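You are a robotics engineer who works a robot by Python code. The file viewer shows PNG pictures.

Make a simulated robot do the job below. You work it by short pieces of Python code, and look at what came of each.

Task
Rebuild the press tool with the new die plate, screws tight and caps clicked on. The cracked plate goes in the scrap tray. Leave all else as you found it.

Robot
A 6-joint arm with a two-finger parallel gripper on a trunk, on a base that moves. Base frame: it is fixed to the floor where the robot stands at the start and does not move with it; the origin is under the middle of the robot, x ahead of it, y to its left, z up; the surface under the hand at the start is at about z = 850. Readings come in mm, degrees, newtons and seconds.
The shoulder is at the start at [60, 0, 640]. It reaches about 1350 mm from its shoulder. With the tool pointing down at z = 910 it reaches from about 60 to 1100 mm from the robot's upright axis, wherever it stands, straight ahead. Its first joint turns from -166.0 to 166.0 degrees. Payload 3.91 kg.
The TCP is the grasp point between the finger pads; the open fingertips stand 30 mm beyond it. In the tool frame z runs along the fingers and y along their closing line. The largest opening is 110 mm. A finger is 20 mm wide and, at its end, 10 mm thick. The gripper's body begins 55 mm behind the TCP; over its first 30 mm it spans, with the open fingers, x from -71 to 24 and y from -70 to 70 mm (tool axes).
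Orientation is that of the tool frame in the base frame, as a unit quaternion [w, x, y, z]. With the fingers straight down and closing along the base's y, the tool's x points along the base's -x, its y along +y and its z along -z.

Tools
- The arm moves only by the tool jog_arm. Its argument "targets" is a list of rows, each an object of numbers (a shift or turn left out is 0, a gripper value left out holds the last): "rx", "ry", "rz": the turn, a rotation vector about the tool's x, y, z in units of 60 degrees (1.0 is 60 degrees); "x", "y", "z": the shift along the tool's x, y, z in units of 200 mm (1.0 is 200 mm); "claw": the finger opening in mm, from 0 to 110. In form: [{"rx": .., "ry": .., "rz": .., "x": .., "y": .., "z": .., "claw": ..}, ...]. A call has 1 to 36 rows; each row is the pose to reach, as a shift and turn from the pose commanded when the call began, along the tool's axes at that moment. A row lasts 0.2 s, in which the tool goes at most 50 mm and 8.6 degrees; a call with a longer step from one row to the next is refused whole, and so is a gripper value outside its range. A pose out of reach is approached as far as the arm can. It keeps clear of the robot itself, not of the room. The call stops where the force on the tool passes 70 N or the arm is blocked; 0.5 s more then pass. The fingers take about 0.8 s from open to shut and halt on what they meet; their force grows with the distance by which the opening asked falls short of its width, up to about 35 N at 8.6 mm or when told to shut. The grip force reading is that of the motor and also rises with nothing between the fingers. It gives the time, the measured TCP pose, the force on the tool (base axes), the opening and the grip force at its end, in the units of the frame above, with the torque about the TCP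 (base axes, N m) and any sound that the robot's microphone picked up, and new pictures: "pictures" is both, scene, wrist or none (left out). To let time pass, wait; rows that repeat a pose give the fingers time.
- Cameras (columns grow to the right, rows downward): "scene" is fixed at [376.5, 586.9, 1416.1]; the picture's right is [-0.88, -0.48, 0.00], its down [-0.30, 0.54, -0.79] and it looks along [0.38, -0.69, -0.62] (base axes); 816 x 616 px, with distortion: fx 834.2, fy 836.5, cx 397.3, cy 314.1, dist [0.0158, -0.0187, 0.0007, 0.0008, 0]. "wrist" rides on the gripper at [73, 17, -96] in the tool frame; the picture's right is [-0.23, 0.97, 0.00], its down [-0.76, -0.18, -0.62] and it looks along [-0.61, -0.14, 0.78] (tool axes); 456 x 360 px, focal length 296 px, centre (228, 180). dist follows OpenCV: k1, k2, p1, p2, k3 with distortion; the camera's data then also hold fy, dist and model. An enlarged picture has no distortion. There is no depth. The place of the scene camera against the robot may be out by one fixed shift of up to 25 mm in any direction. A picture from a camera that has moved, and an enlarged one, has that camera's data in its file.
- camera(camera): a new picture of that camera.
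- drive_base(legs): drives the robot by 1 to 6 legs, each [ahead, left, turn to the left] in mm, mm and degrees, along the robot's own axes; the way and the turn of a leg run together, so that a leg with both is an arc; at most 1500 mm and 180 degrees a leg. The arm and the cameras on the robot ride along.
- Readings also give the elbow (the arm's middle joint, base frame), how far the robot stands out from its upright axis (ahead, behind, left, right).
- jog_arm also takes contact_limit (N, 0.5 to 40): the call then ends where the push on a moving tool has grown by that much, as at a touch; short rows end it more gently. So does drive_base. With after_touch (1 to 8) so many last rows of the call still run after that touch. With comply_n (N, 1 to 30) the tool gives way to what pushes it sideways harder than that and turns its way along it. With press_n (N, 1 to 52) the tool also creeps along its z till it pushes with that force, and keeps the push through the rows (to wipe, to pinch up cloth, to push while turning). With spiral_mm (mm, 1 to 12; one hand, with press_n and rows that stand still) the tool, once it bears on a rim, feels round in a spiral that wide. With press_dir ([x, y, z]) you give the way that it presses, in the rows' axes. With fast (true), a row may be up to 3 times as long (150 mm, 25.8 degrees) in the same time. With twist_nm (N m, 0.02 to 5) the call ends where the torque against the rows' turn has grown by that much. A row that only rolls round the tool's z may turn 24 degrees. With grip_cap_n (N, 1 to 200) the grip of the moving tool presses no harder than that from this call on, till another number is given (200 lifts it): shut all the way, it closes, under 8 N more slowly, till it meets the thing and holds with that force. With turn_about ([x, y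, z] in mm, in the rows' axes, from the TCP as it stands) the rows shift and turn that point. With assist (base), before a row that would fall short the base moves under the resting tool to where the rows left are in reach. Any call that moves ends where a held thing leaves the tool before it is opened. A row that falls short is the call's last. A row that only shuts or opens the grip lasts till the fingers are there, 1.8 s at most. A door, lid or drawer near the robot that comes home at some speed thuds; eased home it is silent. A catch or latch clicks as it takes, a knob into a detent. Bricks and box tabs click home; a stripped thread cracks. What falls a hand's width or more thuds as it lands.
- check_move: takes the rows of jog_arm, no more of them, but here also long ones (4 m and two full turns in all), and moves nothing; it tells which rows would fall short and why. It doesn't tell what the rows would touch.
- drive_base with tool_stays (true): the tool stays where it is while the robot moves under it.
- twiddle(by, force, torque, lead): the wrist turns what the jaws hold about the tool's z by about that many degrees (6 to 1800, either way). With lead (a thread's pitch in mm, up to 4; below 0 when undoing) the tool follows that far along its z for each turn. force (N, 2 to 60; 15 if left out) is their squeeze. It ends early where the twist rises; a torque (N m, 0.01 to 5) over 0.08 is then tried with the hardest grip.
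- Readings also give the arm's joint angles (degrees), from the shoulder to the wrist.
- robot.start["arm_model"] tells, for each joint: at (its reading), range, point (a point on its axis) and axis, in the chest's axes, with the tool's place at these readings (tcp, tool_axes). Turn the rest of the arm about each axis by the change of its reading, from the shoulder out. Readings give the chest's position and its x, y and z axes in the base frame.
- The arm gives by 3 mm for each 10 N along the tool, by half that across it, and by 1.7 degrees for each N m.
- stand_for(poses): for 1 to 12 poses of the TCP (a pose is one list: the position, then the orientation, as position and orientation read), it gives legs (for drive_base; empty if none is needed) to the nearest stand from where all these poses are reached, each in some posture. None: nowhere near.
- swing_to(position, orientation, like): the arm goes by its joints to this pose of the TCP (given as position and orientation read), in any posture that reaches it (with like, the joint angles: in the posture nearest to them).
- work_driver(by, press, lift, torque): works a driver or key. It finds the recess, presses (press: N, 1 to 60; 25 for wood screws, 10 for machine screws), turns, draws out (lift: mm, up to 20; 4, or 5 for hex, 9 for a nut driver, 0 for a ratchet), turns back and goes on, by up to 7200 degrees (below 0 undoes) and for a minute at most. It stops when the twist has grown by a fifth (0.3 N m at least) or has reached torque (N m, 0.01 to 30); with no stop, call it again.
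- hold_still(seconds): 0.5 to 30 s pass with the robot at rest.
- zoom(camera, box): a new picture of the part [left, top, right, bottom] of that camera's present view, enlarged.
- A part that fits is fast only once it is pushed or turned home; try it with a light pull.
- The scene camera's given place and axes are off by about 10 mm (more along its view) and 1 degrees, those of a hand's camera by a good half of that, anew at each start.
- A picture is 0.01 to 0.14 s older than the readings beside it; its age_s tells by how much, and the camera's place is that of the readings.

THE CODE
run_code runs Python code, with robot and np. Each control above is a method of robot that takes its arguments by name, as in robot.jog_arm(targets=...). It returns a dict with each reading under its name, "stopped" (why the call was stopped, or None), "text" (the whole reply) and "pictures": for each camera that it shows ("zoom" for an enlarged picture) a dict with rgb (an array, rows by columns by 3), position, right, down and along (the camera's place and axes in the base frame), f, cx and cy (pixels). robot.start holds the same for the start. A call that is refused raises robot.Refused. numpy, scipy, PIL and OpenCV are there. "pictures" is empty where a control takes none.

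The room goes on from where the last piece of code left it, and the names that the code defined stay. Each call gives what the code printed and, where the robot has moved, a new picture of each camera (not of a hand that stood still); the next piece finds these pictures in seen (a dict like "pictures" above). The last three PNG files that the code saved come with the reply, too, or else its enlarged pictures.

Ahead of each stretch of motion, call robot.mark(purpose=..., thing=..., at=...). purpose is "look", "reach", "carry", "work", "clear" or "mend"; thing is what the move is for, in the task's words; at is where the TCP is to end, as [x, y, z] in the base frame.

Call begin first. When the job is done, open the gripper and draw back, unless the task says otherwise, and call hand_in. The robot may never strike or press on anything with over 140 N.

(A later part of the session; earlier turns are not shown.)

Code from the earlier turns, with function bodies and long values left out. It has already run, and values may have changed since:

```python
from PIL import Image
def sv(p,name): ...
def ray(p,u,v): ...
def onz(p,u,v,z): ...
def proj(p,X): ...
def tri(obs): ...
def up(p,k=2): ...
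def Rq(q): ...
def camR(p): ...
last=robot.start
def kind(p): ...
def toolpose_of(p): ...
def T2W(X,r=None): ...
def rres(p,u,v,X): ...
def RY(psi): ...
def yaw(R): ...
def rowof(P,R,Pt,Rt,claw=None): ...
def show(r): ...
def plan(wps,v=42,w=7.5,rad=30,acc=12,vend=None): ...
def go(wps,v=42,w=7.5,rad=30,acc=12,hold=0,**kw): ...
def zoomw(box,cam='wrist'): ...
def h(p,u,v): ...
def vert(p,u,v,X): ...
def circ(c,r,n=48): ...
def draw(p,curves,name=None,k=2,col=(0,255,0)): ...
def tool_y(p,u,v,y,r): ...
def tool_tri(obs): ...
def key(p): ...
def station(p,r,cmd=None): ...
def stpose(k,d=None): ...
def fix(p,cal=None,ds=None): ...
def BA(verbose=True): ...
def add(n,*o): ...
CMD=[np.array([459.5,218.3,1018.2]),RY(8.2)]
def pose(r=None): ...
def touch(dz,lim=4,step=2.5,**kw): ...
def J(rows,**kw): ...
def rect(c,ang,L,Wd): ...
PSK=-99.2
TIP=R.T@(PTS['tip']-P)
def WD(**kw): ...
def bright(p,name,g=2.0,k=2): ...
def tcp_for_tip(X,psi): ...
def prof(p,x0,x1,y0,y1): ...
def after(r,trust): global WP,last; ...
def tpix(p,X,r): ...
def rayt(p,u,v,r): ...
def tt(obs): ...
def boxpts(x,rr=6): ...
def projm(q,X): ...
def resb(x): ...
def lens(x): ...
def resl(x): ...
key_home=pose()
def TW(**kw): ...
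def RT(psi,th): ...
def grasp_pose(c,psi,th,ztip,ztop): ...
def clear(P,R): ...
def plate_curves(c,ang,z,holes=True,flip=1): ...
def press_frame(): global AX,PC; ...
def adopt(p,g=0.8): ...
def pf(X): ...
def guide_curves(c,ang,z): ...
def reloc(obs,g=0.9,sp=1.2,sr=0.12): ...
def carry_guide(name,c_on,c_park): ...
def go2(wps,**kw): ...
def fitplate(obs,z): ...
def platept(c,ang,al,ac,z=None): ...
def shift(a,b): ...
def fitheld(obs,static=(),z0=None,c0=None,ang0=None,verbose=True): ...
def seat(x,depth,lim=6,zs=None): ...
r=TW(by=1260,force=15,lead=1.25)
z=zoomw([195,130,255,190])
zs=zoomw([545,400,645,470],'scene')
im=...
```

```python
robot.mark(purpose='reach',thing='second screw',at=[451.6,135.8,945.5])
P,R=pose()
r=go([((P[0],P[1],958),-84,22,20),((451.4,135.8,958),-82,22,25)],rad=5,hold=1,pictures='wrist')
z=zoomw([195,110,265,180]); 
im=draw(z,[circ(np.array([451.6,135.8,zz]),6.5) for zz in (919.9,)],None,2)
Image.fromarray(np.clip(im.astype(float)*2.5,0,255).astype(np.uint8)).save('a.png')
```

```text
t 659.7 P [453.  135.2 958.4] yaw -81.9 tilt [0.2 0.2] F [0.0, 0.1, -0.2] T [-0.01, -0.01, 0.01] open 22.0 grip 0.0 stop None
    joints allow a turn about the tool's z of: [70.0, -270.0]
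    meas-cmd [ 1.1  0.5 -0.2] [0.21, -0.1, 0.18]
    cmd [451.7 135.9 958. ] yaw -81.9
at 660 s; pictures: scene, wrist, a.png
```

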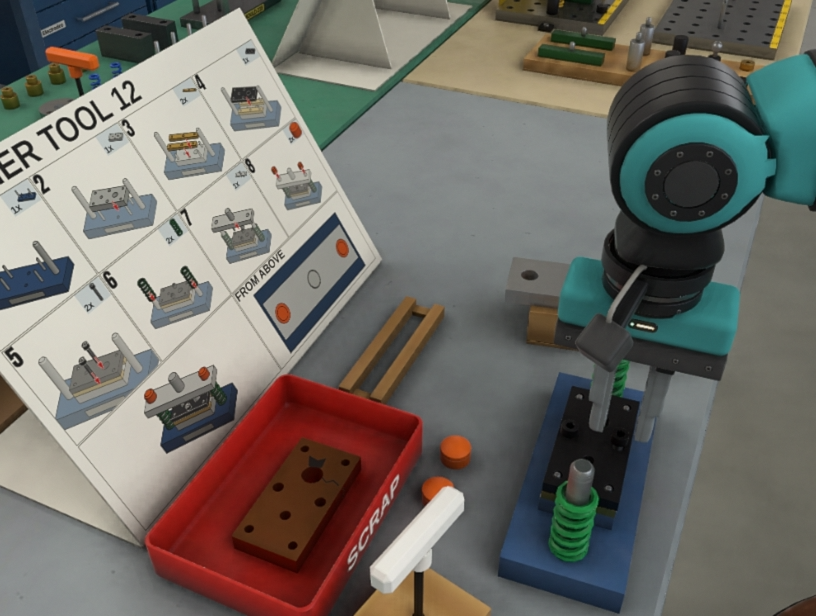

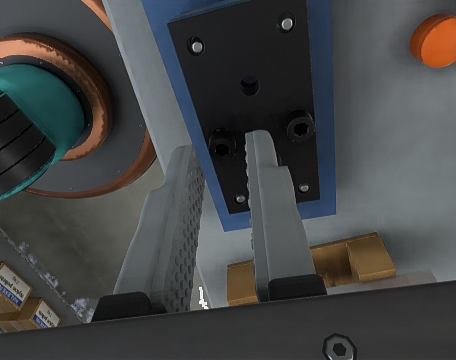

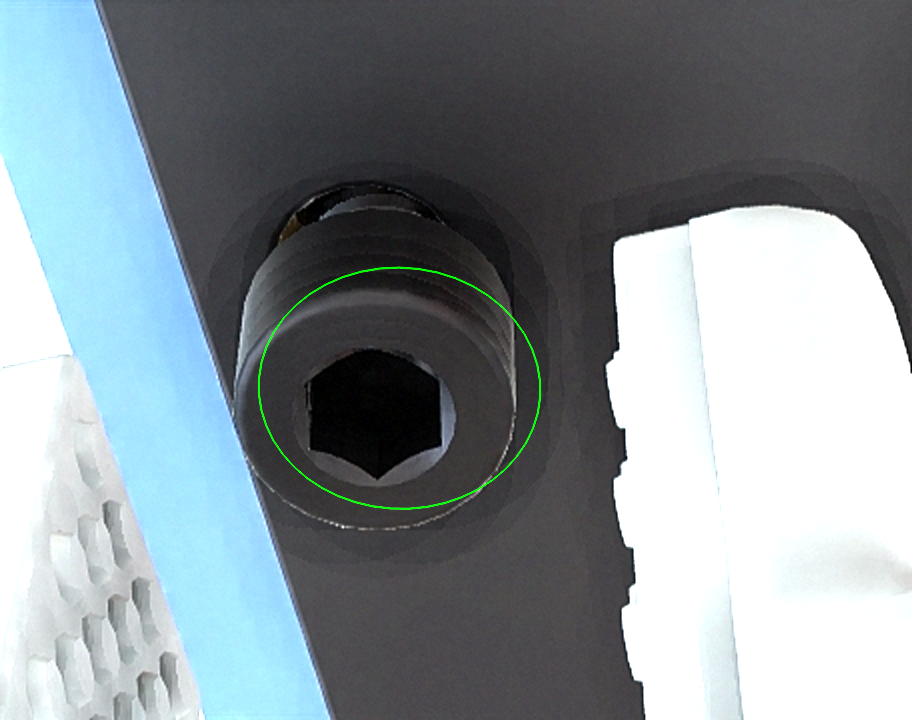

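```python
Pm,Rm=pose(last)
X=onz(fix(z),374/2,408/2,919.9) if True else None
print(X, Pm, X-Pm, Rm.T@(X-Pm))
```

```text
[450.4 135.  919.9] [453.  135.2 958.4] [ -2.6  -0.2 -38.5] [ 0.1 -2.8 38.5]
at 660 s; pictures: none, as the robot has not moved
```

```python
CMD[0]=CMD[0]+np.array([1.2,0.8,0])
r=go([((451.6,135.8,953),None,22,15),((451.6,135.8,945.8),None,22,15)],rad=3,hold=1,contact_limit=6)
if r['stopped'] is None:
    robot.mark(purpose='work',thing='second screw',at=[451.6,135.8,940.5])
    r=TW(by=1440,force=15,lead=1.25)
    print(r['text'])
    zs=zoomw([545,400,645,470],'scene')
    im=draw(zs,[circ(np.array([489.0,141.2,zz]),6.5) for zz in (915.9,907.3)]+[circ(np.array([451.6,135.8,zz]),6.5) for zz in (915.9,907.3)],None,1)
    Image.fromarray(np.clip(im.astype(float)*2.5,0,255).astype(np.uint8)).save('b.png')
```

```text
t 660.8 P [452.1 135.4 946.3] yaw -81.9 tilt [0.1 0.2] F [0.3, 1.1, -0.3] T [0.0, -0.02, 0.03] open 22.0 grip 0.1 stop None
    joints allow a turn about the tool's z of: [70.0, -270.0]
    meas-cmd [-0.1 -0.7  0. ] [0.16, 0.03, 0.06]
    cmd [451.6 135.6 945.8] yaw -81.9
t 723.0 P [452.3 135.5 944.1] yaw -133.2 tilt [0.8 0.2] F [-0.9, -0.2, 0.7] T [0.02, -0.01, 0.0] open 20.8 grip 0.0 stop None
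    mean force: [-0.15, 0.32, 0.17] | fingers rolled: 1130.0 | strokes: 7
   cmd [451.8 135.5 943.7] -133.2171832946482
time_s: 723.0
position: [452.3, 135.5, 944.1]
orientation: [0.001, 0.918, 0.397, 0.007]
ft_force: [-0.9, -0.2, 0.7]
mean force: [-0.15, 0.32, 0.17]
wrist_torque: [0.02, -0.01, 0.0]
opening: 20.8
grasp_force: 0.0
joint angles: [-19.2, -17.6, 0.0, 119.6, -0.2, 77.0, 152.5]
elbow: [-65.4, -45.1, 1219.3]
robot x, y, heading: [-0.3, -3.5, -0.2]
stands out: [539.0, 305.0, 305.0, 305.0]
chest position: [61.6, -0.8, 641.3]
chest axes: [[1.0, 0.0, -0.0015], [0.0, 1.0, -0.0002], [0.0015, 0.0002, 1.0]]
fingers rolled: 1130.0
strokes: 7
at 723 s; pictures: scene, wrist, b.png
```

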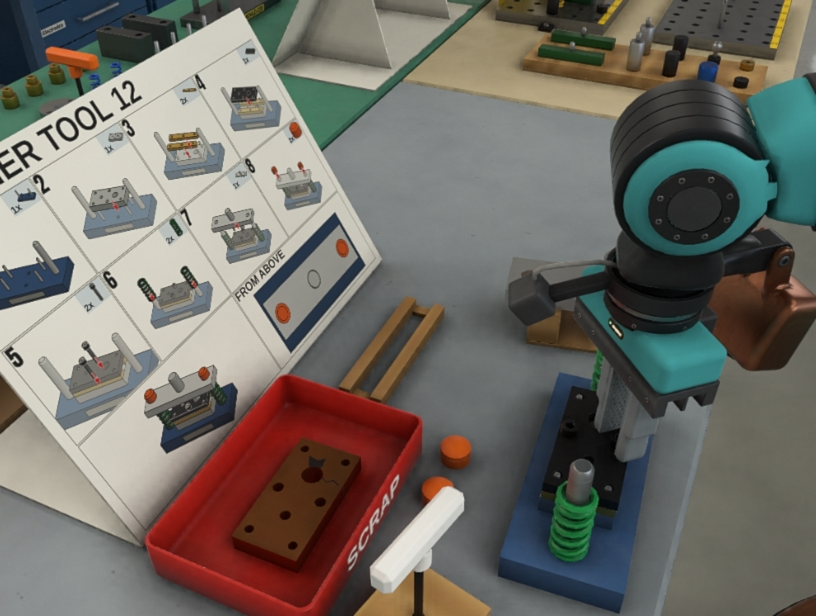

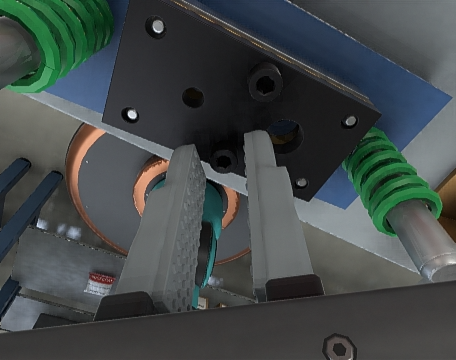

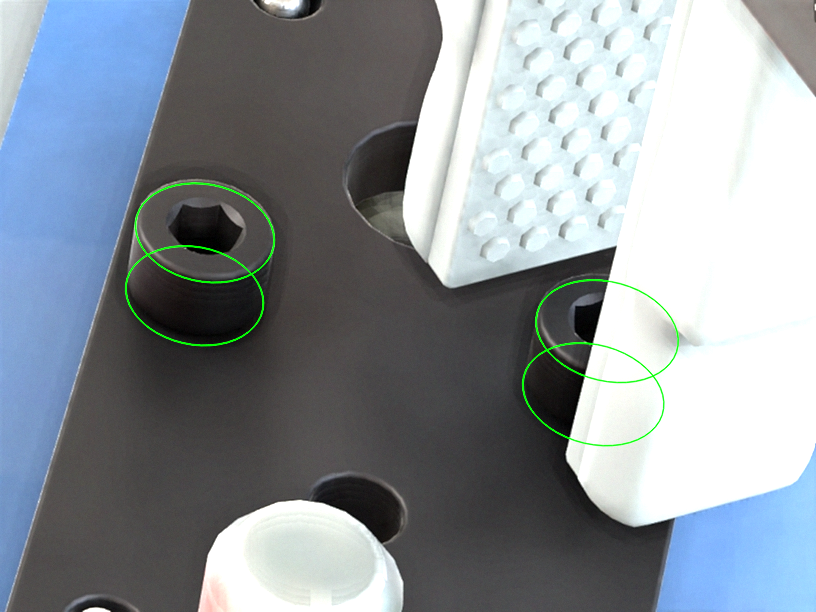

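```python
r=TW(by=540,force=15,lead=1.25)
print(r['text'])
zs=zoomw([545,400,645,470],'scene')
im=draw(zs,[circ(np.array([489.0,141.2,zz]),6.5) for zz in (915.9,907.3)]+[circ(np.array([451.6,135.8,zz]),6.5) for zz in (915.9,907.3)],None,1)
Image.fromarray(np.clip(im.astype(float)*2.5,0,255).astype(np.uint8)).save('b.png')
```

```text
t 770.4 P [449.9 135.9 942.7] yaw 59.7 tilt [0.3 0.3] F [0.1, -1.0, -0.2] T [0.01, -0.02, 0.03] open 18.4 grip 0.0 stop it turns too hard, or the strokes slip, at about 0.32 N m
    mean force: [-0.07, -0.03, 0.15] | fingers rolled: 406.0 | strokes: 6 | stopped: it turns too hard, or the strokes slip, at about 0.32 N m
   cmd [450.6 135.4 942.2] 59.74512281424483
time_s: 770.4
position: [449.9, 135.9, 942.7]
orientation: [0.004, -0.498, 0.867, 0.001]
ft_force: [0.1, -1.0, -0.2]
mean force: [-0.07, -0.03, 0.15]
wrist_torque: [0.01, -0.02, 0.03]
opening: 18.4
grasp_force: 0.0
joint angles: [-19.0, -17.5, 0.0, 119.7, 0.2, 77.2, -40.8]
elbow: [-65.4, -45.1, 1219.3]
robot x, y, heading: [-0.3, -3.5, -0.2]
stands out: [539.0, 305.0, 305.0, 305.0]
chest position: [61.7, -0.8, 641.3]
chest axes: [[1.0, 0.0, -0.0015], [0.0, 1.0, -0.0002], [0.0015, 0.0002, 1.0]]
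fingers rolled: 406.0
strokes: 6
stopped: it turns too hard, or the strokes slip, at about 0.32 N m
at 770 s; pictures: scene, wrist, b.png
```

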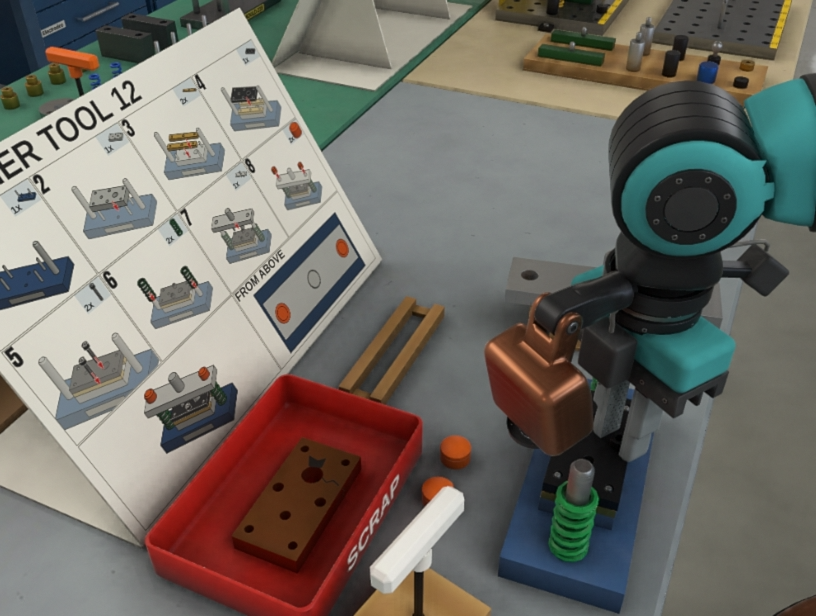

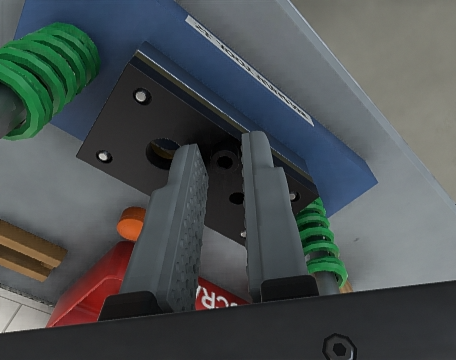

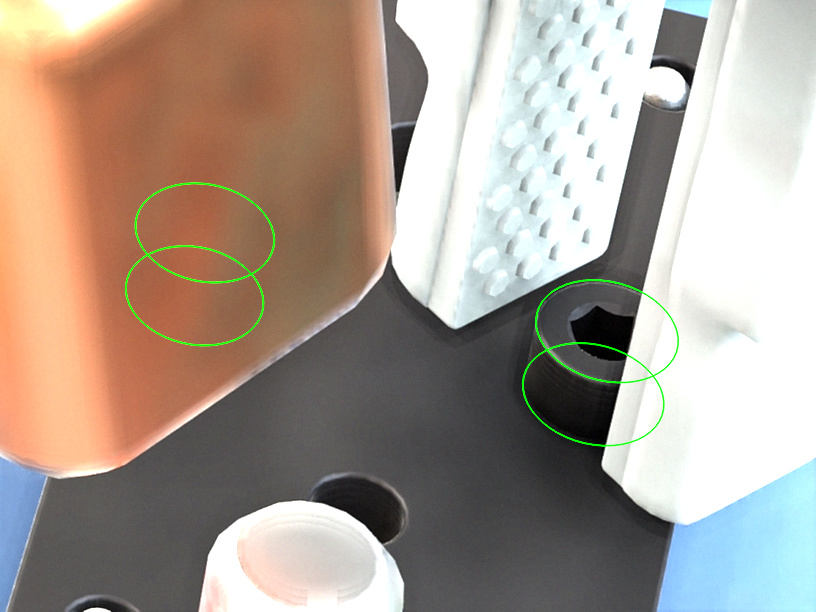

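```python
print(key_home, PSK, TIP)
robot.mark(purpose='reach',thing='hex key',at=[525.2,326.8,974.8])
P,R=pose()
r=go([((P[0],P[1],1005),62,24,35),((490,235,1030),72,34,42),((525.2,326.8,1024),80.8,34,42)],rad=25,hold=1,pictures='both')
bright(r['pictures']['wrist'],'a.png',1.0,2)
```

```text
(array([524.8, 325.9, 974.5]), array([[ 0.2,  1. , -0. ],
       [ 1. , -0.2,  0. ],
       [ 0. , -0. , -1. ]])) -99.2 [  0.1  -0.1 118.4]
t 773.2 P [ 525.1  328.2 1023.4] yaw 80.6 tilt [0.1 0.1] F [-0.1, 0.1, -0.1] T [0.03, 0.01, 0.02] open 33.8 grip 0.1 stop None
    joints allow a turn about the tool's z of: [210.0, -120.0]
    meas-cmd [-0.2  1.7 -0.7] [0.03, -0.09, -0.16]
    cmd [ 525.1  327.3 1023.8] yaw 80.8
at 773 s; pictures: scene, wrist, a.png
```

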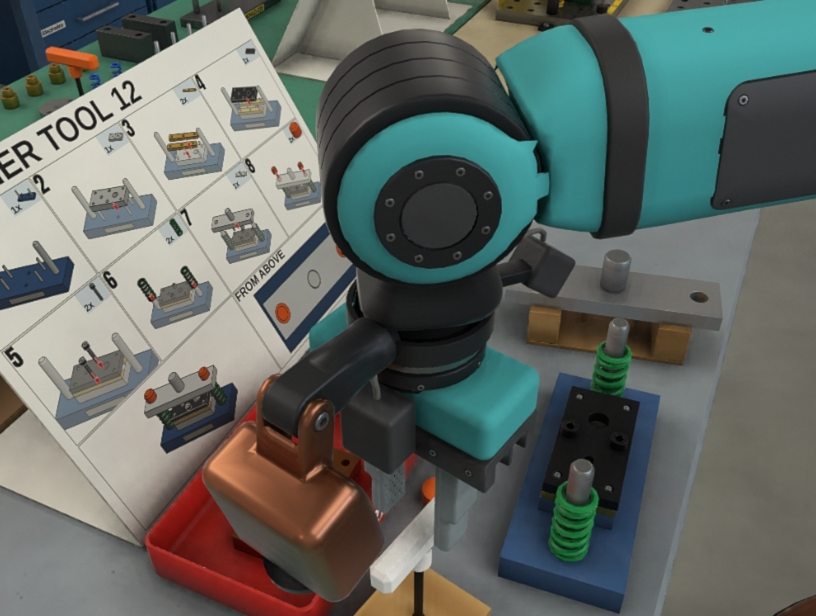

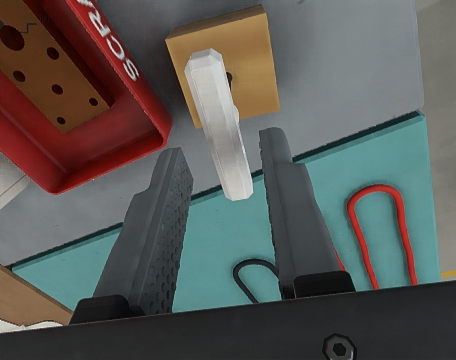

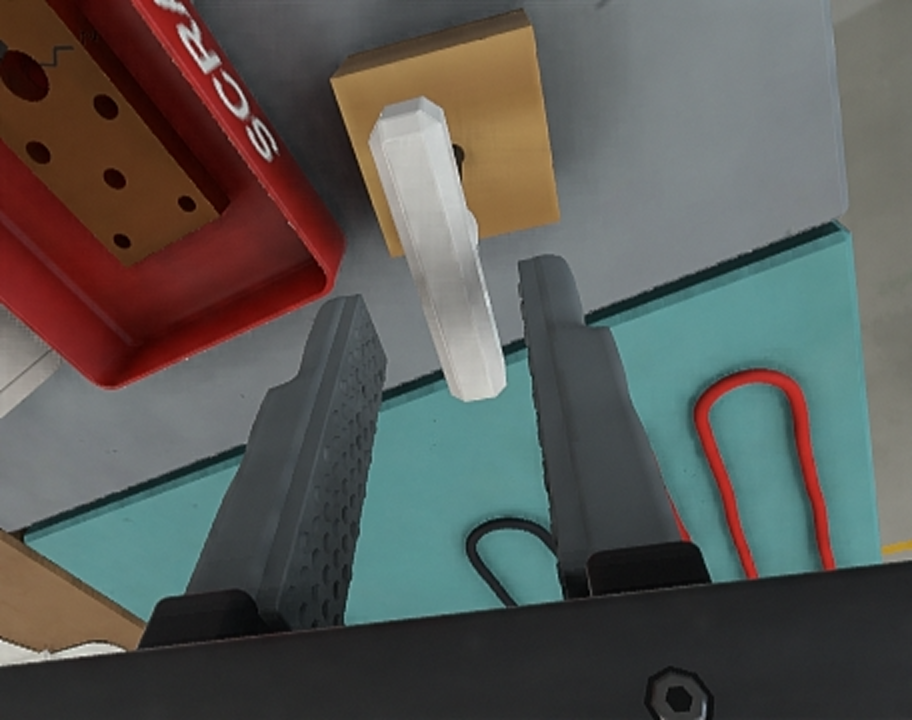

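```python
z=zoomw([110,30,330,210]); 
def seg(c,psi,L,W,zz):
    a=np.array([np.cos(np.radians(psi)),np.sin(np.radians(psi)),0]); b=np.array([-a[1],a[0],0]); c=np.array([c[0],c[1],zz])
    return [c+a*L/2+b*W/2,c+a*L/2-b*W/2,c-a*L/2-b*W/2,c-a*L/2+b*W/2,c+a*L/2+b*W/2]
im=draw(z,[seg((525.6,327.3),80.8,80,16,974),seg((525.6,327.3),80.8,76,6,982),circ(np.array([525.8,327.6,888.6]),4.5)],'a.png',2)
zs=zoomw([350,470,500,616],'scene')
im=draw(zs,[seg((525.6,327.3),80.8,80,16,974),seg((525.6,327.3),80.8,76,6,982),[np.array([525.6,327.3,zz]) for zz in (982,888)]],'b.png',1)
zs2=zoomw([545,400,645,470],'scene')
im=draw(zs2,[circ(np.array([489.0,141.2,zz]),6.5) for zz in (915.9,)]+[circ(np.array([451.6,135.8,zz]),6.5) for zz in (915.9,)],None,1)
Image.fromarray(np.clip(im.astype(float)*2.5,0,255).astype(np.uint8)).save('c.png')
```

```text
at 773 s; pictures: a.png, b.png, c.png
```

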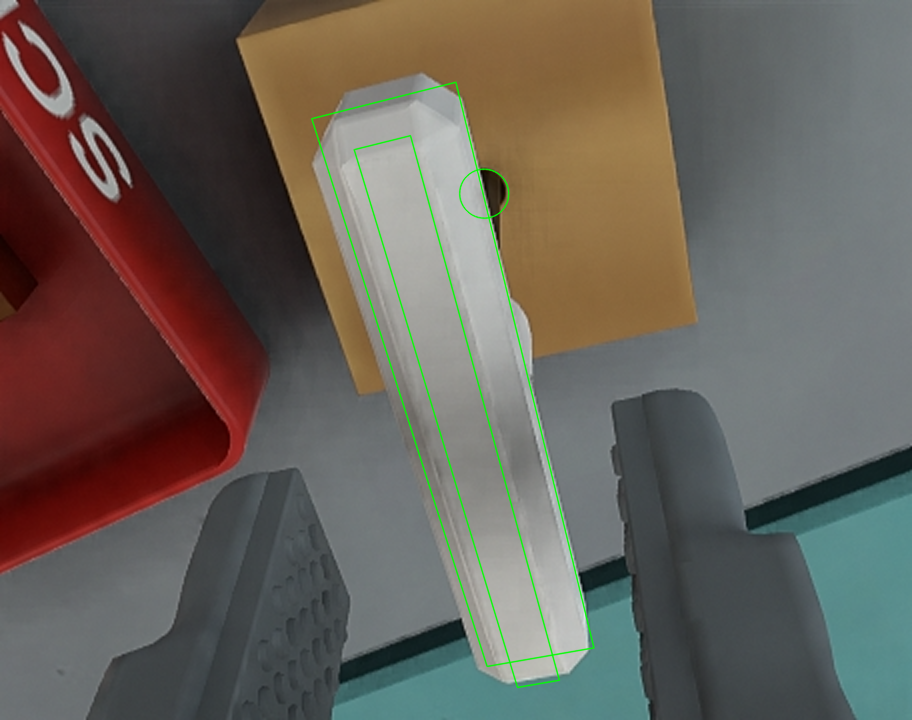

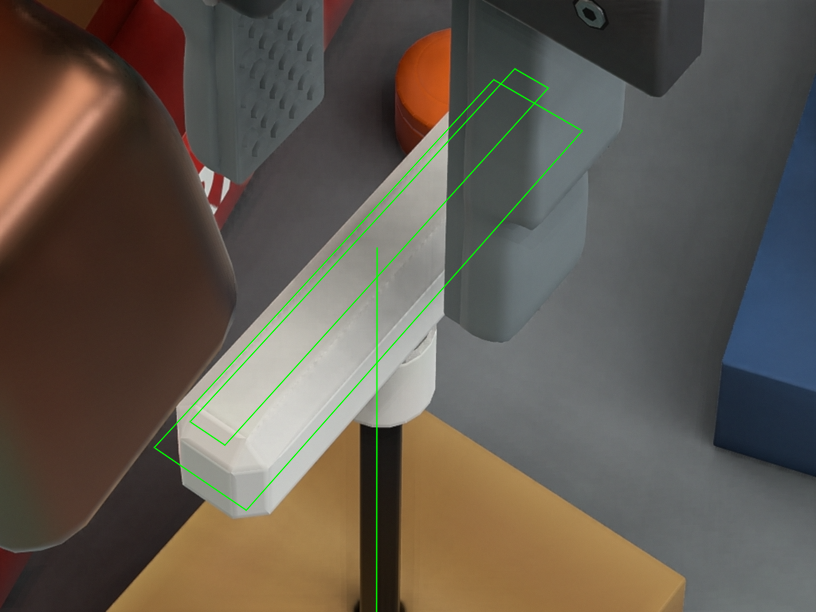

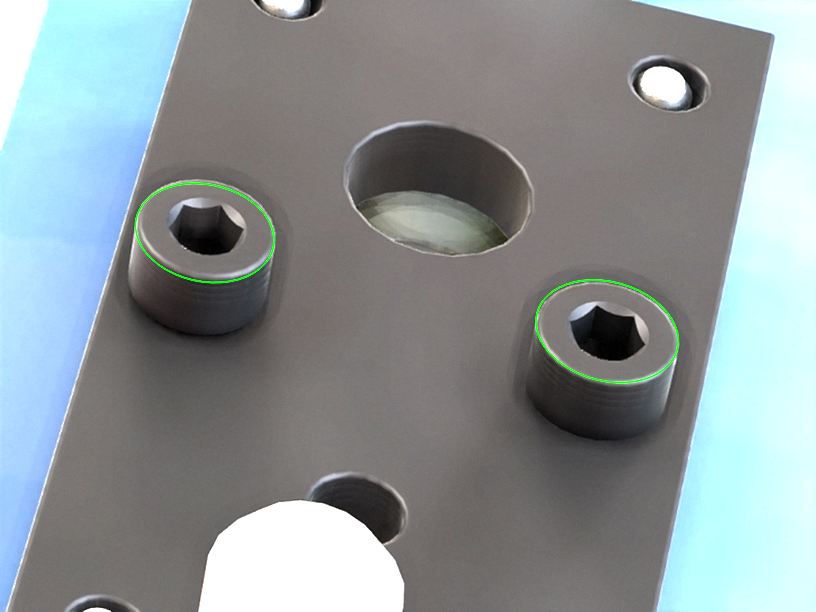

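```python
r=go([((525.6,327.0,1000),80.8,34,30),((525.6,327.0,974.8),80.8,30,20)],rad=5,hold=0)
P,R=pose()
r=J([rowof(P,R,P,R,0)],pictures='wrist')
key_home2=pose()
print(r['opening'],r['grasp_force'])
```

```text
t 774.4 P [527.  325.9 975.6] yaw 80.6 tilt [ 0.1 -0.1] F [-1.2, -0.9, -0.2] T [-0.01, 0.03, -0.01] open 29.7 grip 0.2 stop None
    joints allow a turn about the tool's z of: [210.0, -120.0]
    meas-cmd [ 0.4 -1.4  0.5] [-0.07, -0.06, -0.18]
    cmd [525.7 326.6 974.9] yaw 80.7
t 775.0 P [524.9 327.1 975.9] yaw 80.6 tilt [ 0.1 -0.1] F [0.4, 0.2, 0.5] T [-0.03, -0.04, 0.03] open 15.3 grip 34.9 stop None
    mean force: [0.12, 0.5, 0.55] | joints allow a turn about the tool's z of: [210.0, -120.0]
    meas-cmd [-0.3 -0.3  0.6] [-0.1, 0.02, -0.11]
    cmd [525.6 326.5 975.1] yaw 80.7
15.3 34.9
at 775 s; pictures: scene, wrist
```

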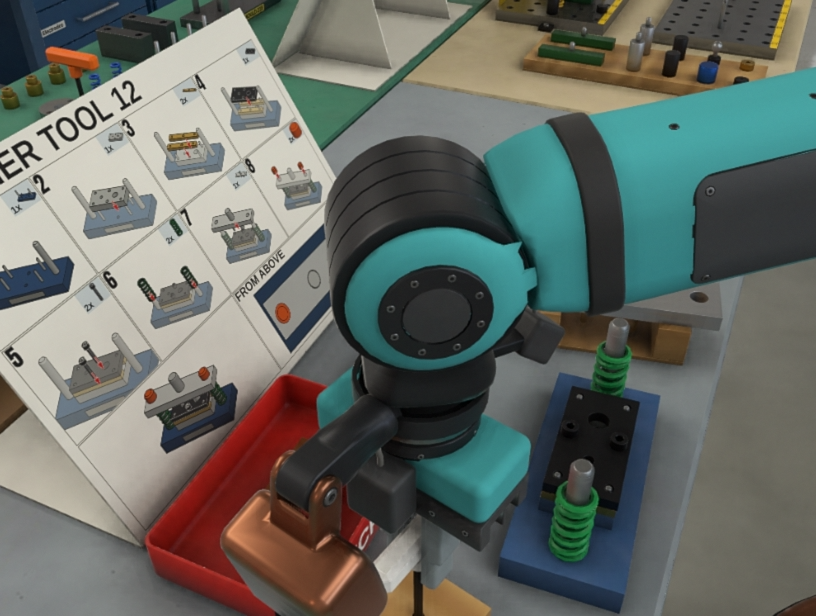

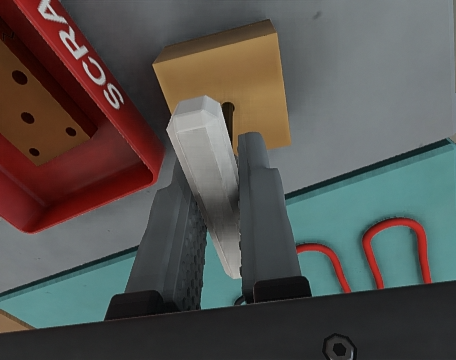

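```python
robot.mark(purpose='carry',thing='hex key',at=[489.0,141.2,1039])
P,R=pose()
r=go([((P[0],P[1],1020),80.7,0,22),((P[0]-3,P[1]-15,1066),90,0,35),((492,160,1068),172,0,42),((489.0,141.2,1055),178,0,25),((489.0,141.2,1040),178,0,12)],rad=15,hold=1,pictures='both')
print(r['opening'],r['grasp_force'])
z=zoomw([200,60,256,105]); bright(z,'a.png',2.5,2)
zs2=zoomw([545,400,600,445],'scene'); bright(zs2,'b.png',2.5,1)
```

```text
t 780.1 P [ 490.8  141.2 1039.3] yaw 178.1 tilt [0.1 0.5] F [0.4, 0.3, -1.4] T [0.0, -0.02, 0.01] open 15.3 grip 34.7 stop None
    joints allow a turn about the tool's z of: [330.0, -10.0]
    meas-cmd [ 1.4 -0.8 -0.7] [0.4, -0.19, 0.1]
    cmd [ 489.4  141.  1039.8] yaw 178.0
15.3 34.7
at 780 s; pictures: scene, wrist, a.png, b.png
```

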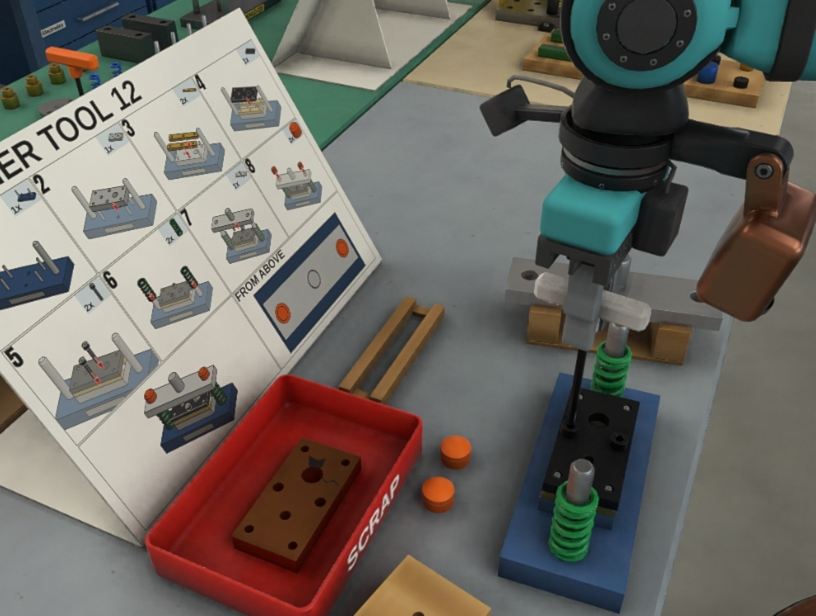

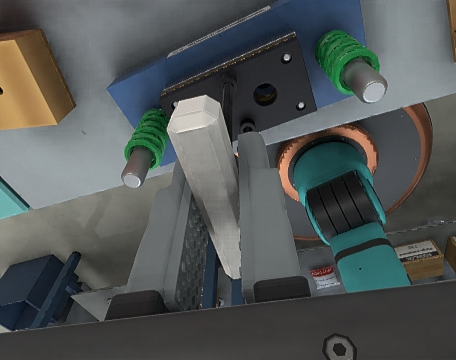

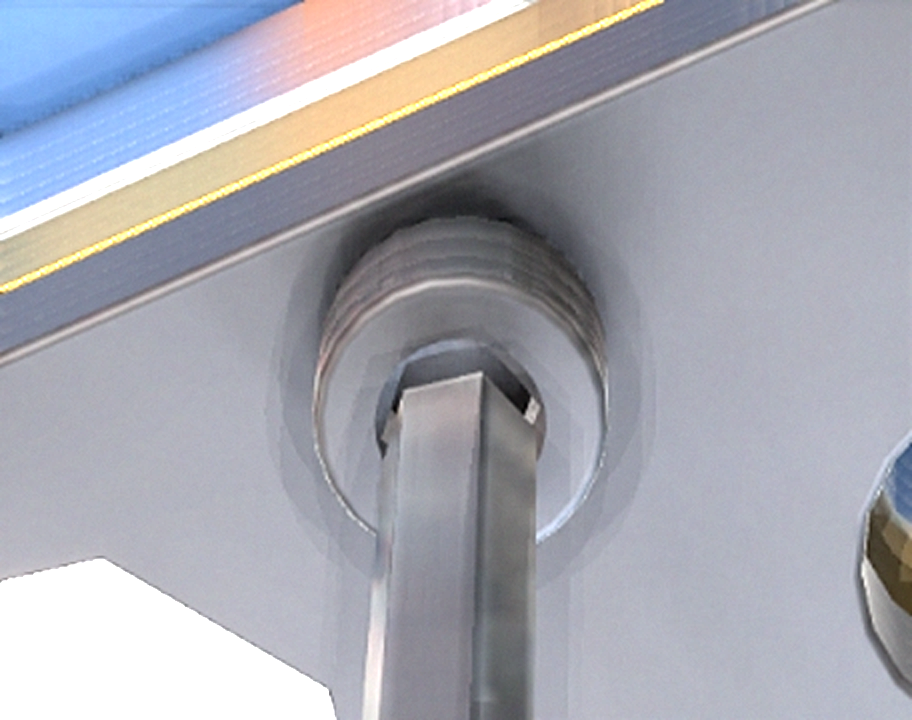

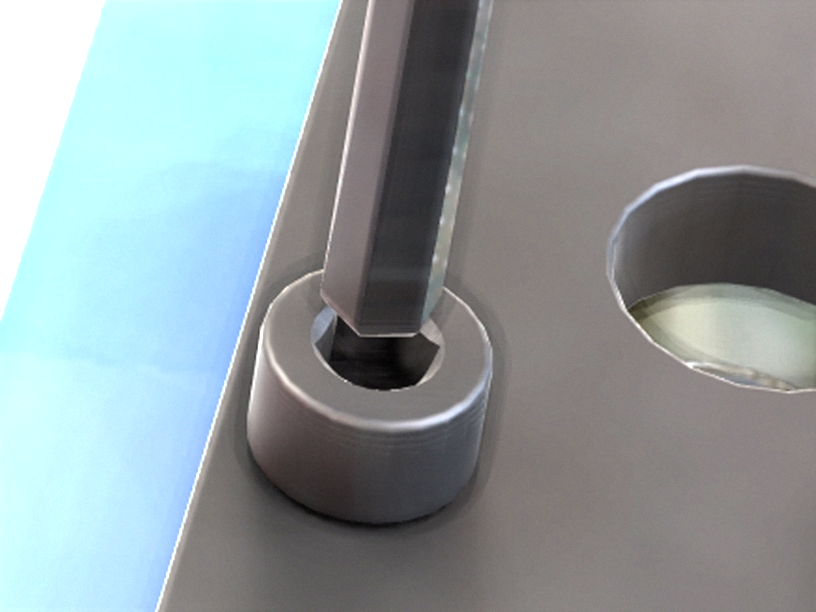

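```python
tip=tri([(fix(z),461/2,440/2),(fix(zs2),381.5,291)])
soc=tri([(fix(z),461/2,421/2),(fix(zs2),376,350)])
print(tip,soc)
```

```text
(array([488.7, 141. , 920.9]), [array([-4. , -4.7]), array([ 9.1, -1.7])]) (array([488.2, 141.3, 916.7]), [array([-5.3, -6.3]), array([12.5, -2.2])])
at 780 s; pictures: none, as the robot has not moved
```

```python
robot.mark(purpose='work',thing='first screw',at=[488.9,141.3,1031])
P,R=pose()
Q=P+np.array([-0.5,0.3,0])
r=J([rowof(P,R,Q-[0,0,1.5],RY(174)@RY(178).T@R),rowof(P,R,Q-[0,0,3.2],RY(170)@RY(178).T@R),rowof(P,R,Q-[0,0,3.8],RY(166)@RY(178).T@R)])
P,R=pose()
rows=[dict(rz=3.0*(i+1)/60,claw=0) for i in range(14)]
r=J(rows,press_n=10,pictures='both')
print(r['text'])
zs2=zoomw([545,400,600,445],'scene'); bright(zs2,'b.png',2.5,1)
```

```text
t 781.2 P [ 489.6  140.1 1036.7] yaw 166.1 tilt [0.1 0.2] F [0.2, -0.4, 2.9] T [0.04, 0.04, 0.0] open 15.3 grip 35.0 stop None
    joints allow a turn about the tool's z of: [320.0, -20.0]
    meas-cmd [-0.2 -0.8  0.5] [0.08, -0.11, 0.06]
    cmd [ 488.9  141.3 1036. ] yaw 166.0
t 784.5 P [ 489.9  140.2 1036.4] yaw 124.2 tilt [-0.1 -0.2] F [-1.4, 0.0, 7.4] T [-0.05, 0.19, -0.01] open 15.3 grip 34.5 stop None
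    joints allow a turn about the tool's z of: [270.0, -60.0]
    cmd [ 489.3  140.6 1034. ] yaw 124.1
time_s: 784.5
position: [489.9, 140.2, 1036.4]
orientation: [0.002, 0.884, -0.468, 0.0]
ft_force: [-1.4, 0.0, 7.4]
wrist_torque: [-0.05, 0.19, -0.01]
opening: 15.3
grasp_force: 34.5
joint angles: [-18.3, -13.9, 0.0, 107.0, -0.1, 86.9, -105.9]
elbow: [-30.9, -32.3, 1224.7]
joints allow a turn about the tool's z of: [270.0, -60.0]
robot x, y, heading: [-0.3, -3.5, -0.2]
stands out: [550.0, 305.0, 305.0, 305.0]
chest position: [61.6, -0.8, 641.3]
chest axes: [[1.0, 0.0, -0.0014], [0.0, 1.0, -0.0002], [0.0014, 0.0002, 1.0]]
at 784 s; pictures: scene, wrist, b.png
```

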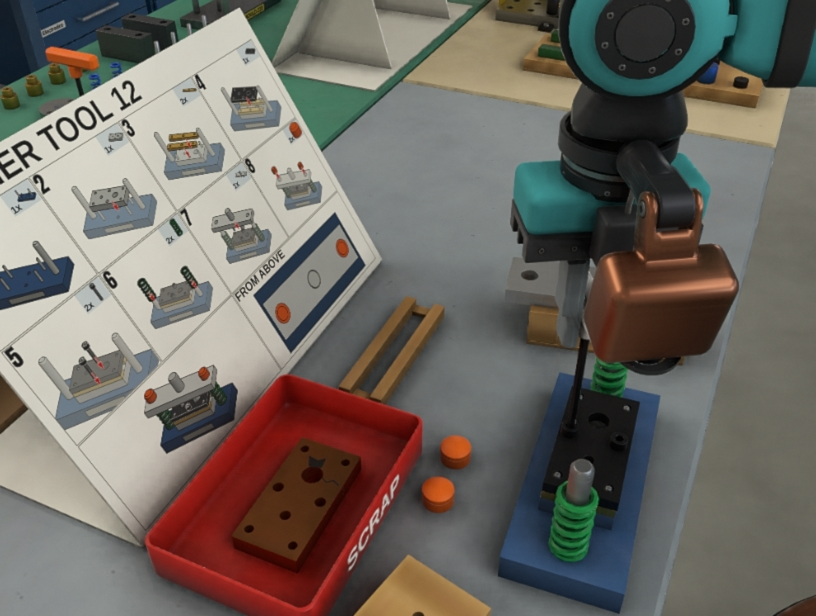

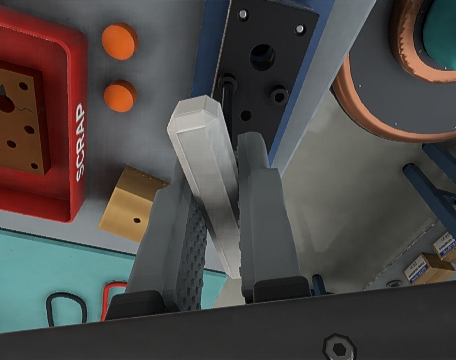

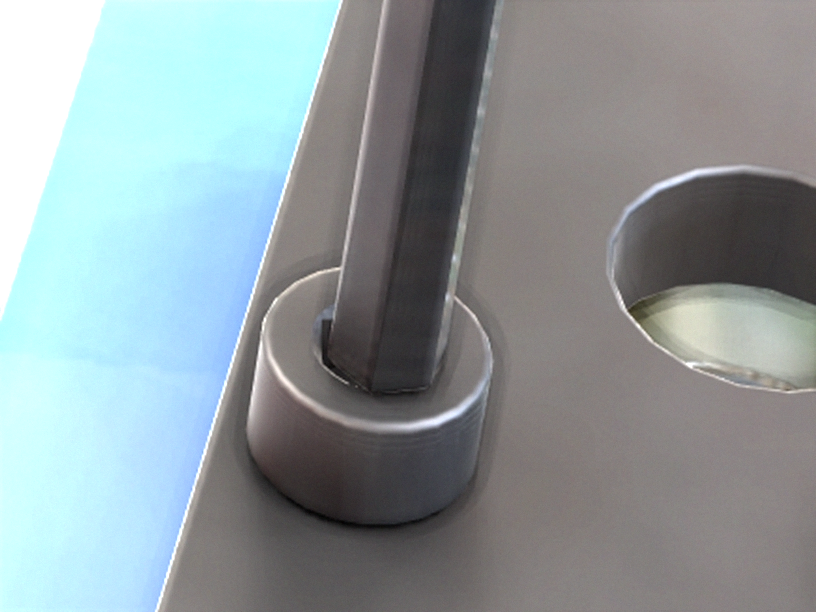

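```python
z=zoomw([200,60,256,105]); bright(z,'a.png',2.5,2)
```

```text
at 784 s; pictures: a.png
```

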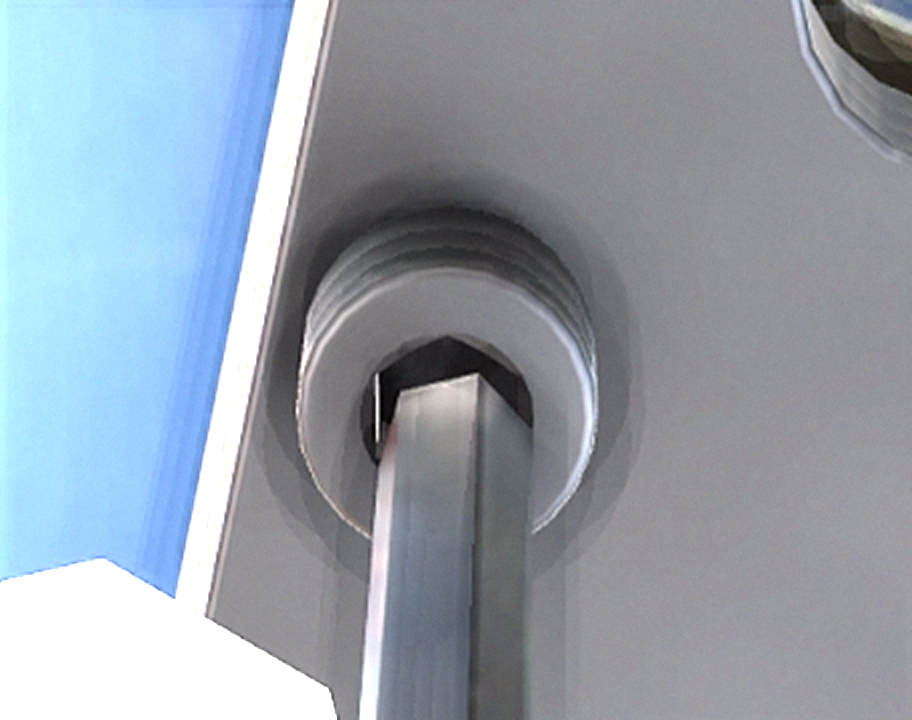

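```python
robot.mark(purpose='mend',thing='first screw',at=[489.5,140.2,1037.6])
Pm,Rm=pose(last)
P,R=pose()
# step relative to the commanded pose: the press left the command ~2.3 mm under the measured height
rows=[dict(z=-2.0/200,claw=0), ]
d=R.T@np.array([0.3,-0.6,3.6])
rows=[dict(x=0,y=0,z=-2.5/200,claw=0),dict(x=d[0]/200,y=d[1]/200,z=d[2]/200,rz=6/60,claw=0),dict(x=d[0]/200,y=d[1]/200,z=d[2]/200,rz=13/60,claw=0),dict(x=d[0]/200,y=d[1]/200,z=d[2]/200,rz=13/60,claw=0)]
r=J(rows)
z=zoomw([200,60,256,105]); bright(z,'a.png',2.5,2)
zs2=zoomw([545,400,600,445],'scene'); bright(zs2,'b.png',2.5,1)
```

```text
t 785.5 P [ 491.2  139.9 1036.7] yaw 111.3 tilt [ 0.1 -0.1] F [0.7, 0.2, -0.5] T [0.0, 0.03, 0.01] open 15.3 grip 34.5 stop None
    joints allow a turn about the tool's z of: [260.0, -80.0]
    meas-cmd [ 0.6 -0.4 -1.6] [0.09, -0.21, 0.13]
    cmd [ 489.8  139.9 1037.1] yaw 111.2
at 786 s; pictures: scene, wrist, a.png, b.png
```

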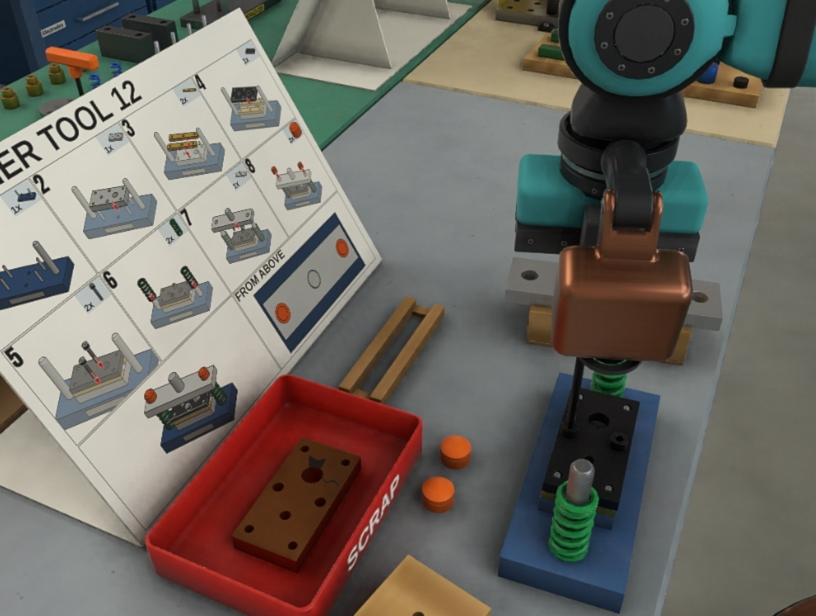

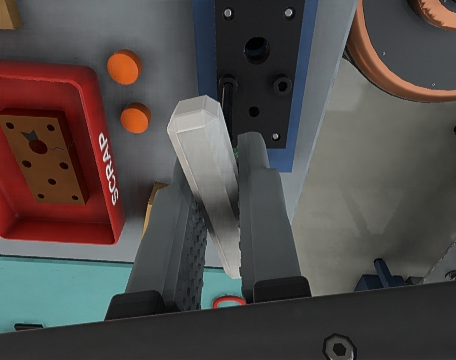

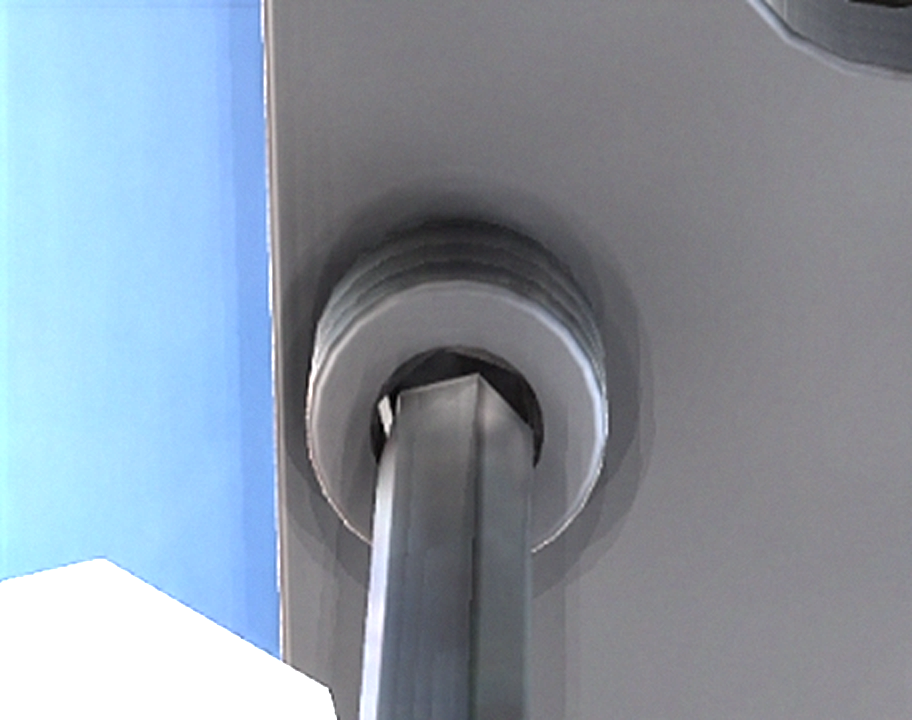

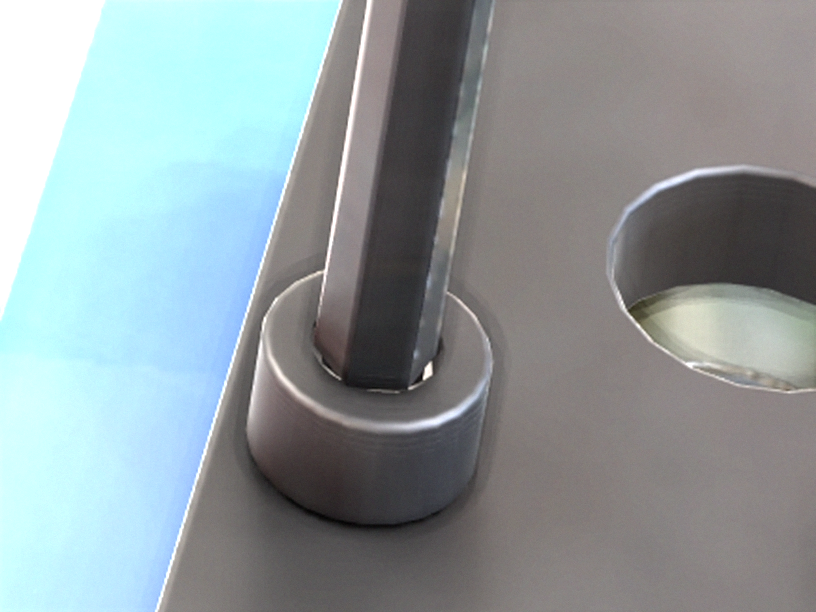

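```python
robot.mark(purpose='work',thing='first screw',at=[489.9,139.5,1032])
r=J([dict(x=0.5/200,claw=0),dict(x=0.5/200,z=0.5/200,claw=0)])
r=J([dict(claw=0)]*4+[dict(rz=1.5*(i+1)/60,claw=0) for i in range(6)],press_n=10)
z=zoomw([200,60,256,105]); bright(z,'a.png',2.5,2)
zs2=zoomw([545,400,600,445],'scene'); bright(zs2,'b.png',2.5,1)
```

```text
t 786.1 P [ 491.1  139.9 1036.7] yaw 111.3 tilt [ 0.1 -0.1] F [-0.3, 0.8, 0.5] T [-0.04, -0.03, 0.01] open 15.3 grip 35.3 stop None
    joints allow a turn about the tool's z of: [260.0, -80.0]
    meas-cmd [ 0.1  0.2 -0.6] [0.07, -0.15, 0.12]
    cmd [ 490.   139.5 1036.4] yaw 111.2
t 788.5 P [ 490.2  139.4 1031.1] yaw 102.3 tilt [0.1 0.2] F [-0.7, 0.3, 10.8] T [0.03, 0.16, -0.02] open 15.3 grip 35.3 stop None
    joints allow a turn about the tool's z of: [250.0, -80.0]
    cmd [ 489.2  138.6 1027.2] yaw 102.4
at 789 s; pictures: scene, wrist, a.png, b.png
```

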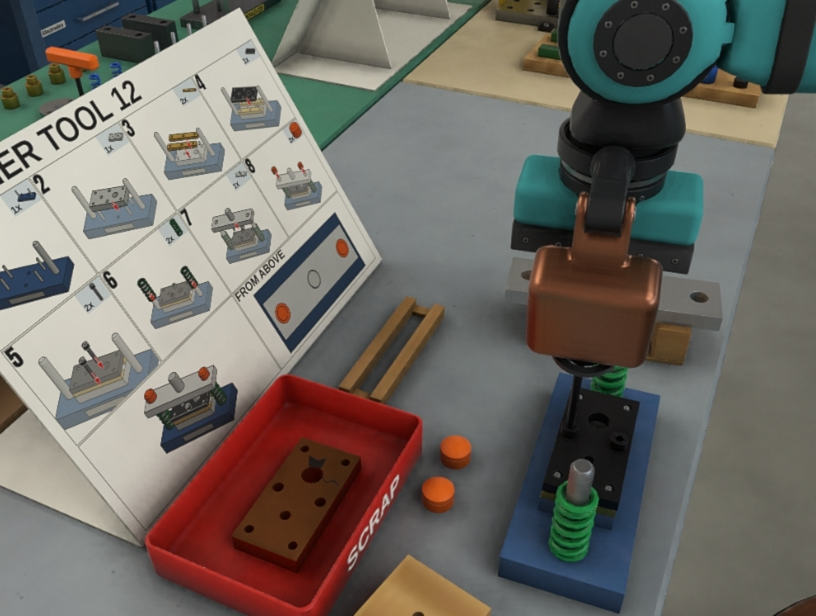

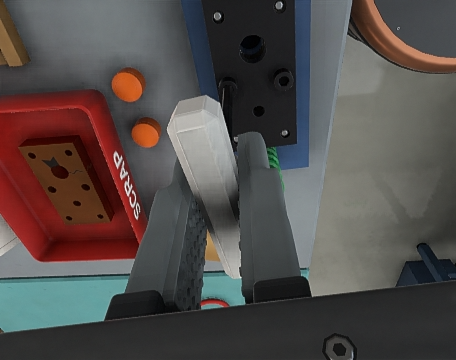

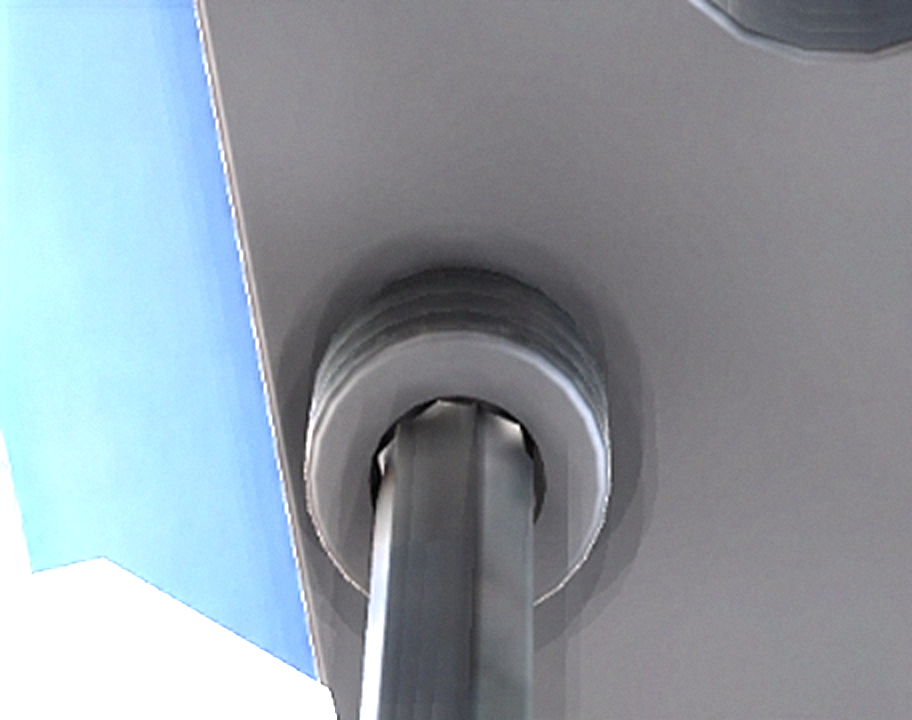

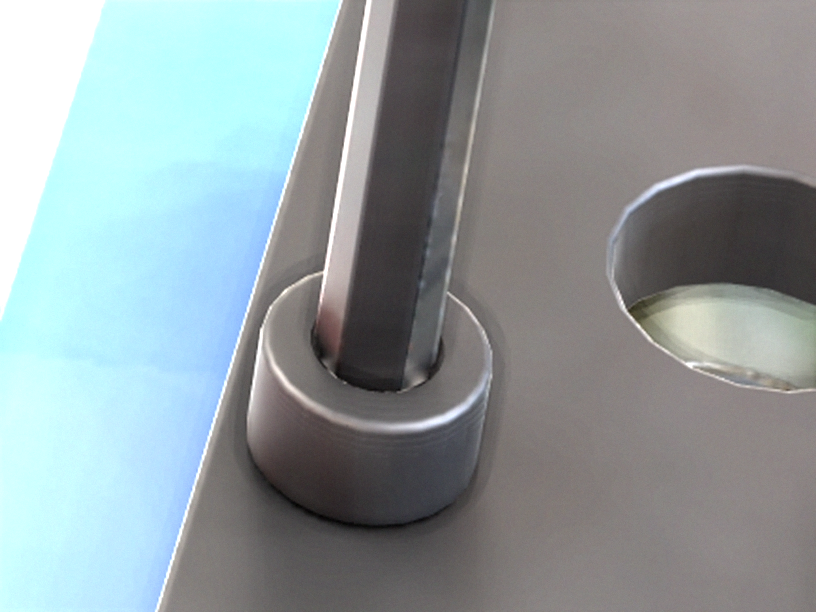

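```python
r=J([dict(rz=5.0*(i+1)/60,claw=0) for i in range(35)],press_n=10,twist_nm=0.3)
print(r['text'])
zs2=zoomw([545,400,600,445],'scene'); bright(zs2,'b.png',2.5,1)
```

```text
t 796.3 P [ 490.1  140.8 1031.9] yaw -64.6 tilt [-0.2  0.4] F [-0.9, 1.4, 0.4] T [0.1, 0.07, 0.0] open 15.3 grip 35.1 stop stopped in row 35: the torque grew by the amount asked; the commanded pose is now the measured one
    joints allow a turn about the tool's z of: [90.0, -250.0]
    cmd [ 489.9  140.4 1031.5] yaw -64.6
time_s: 796.3
position: [490.1, 140.8, 1031.9]
orientation: [-0.003, 0.534, 0.845, 0.002]
ft_force: [-0.9, 1.4, 0.4]
wrist_torque: [0.1, 0.07, 0.0]
opening: 15.3
grasp_force: 35.1
joint angles: [-18.0, -14.0, 0.0, 107.7, 0.3, 86.3, 82.5]
elbow: [-33.8, -31.4, 1223.9]
joints allow a turn about the tool's z of: [90.0, -250.0]
robot x, y, heading: [-0.3, -3.5, -0.2]
stands out: [573.0, 305.0, 305.0, 305.0]
chest position: [61.8, -0.8, 641.3]
chest axes: [[1.0, -0.0002, -0.0017], [0.0002, 1.0, -0.0003], [0.0017, 0.0003, 1.0]]
at 796 s; pictures: scene, wrist, b.png
```

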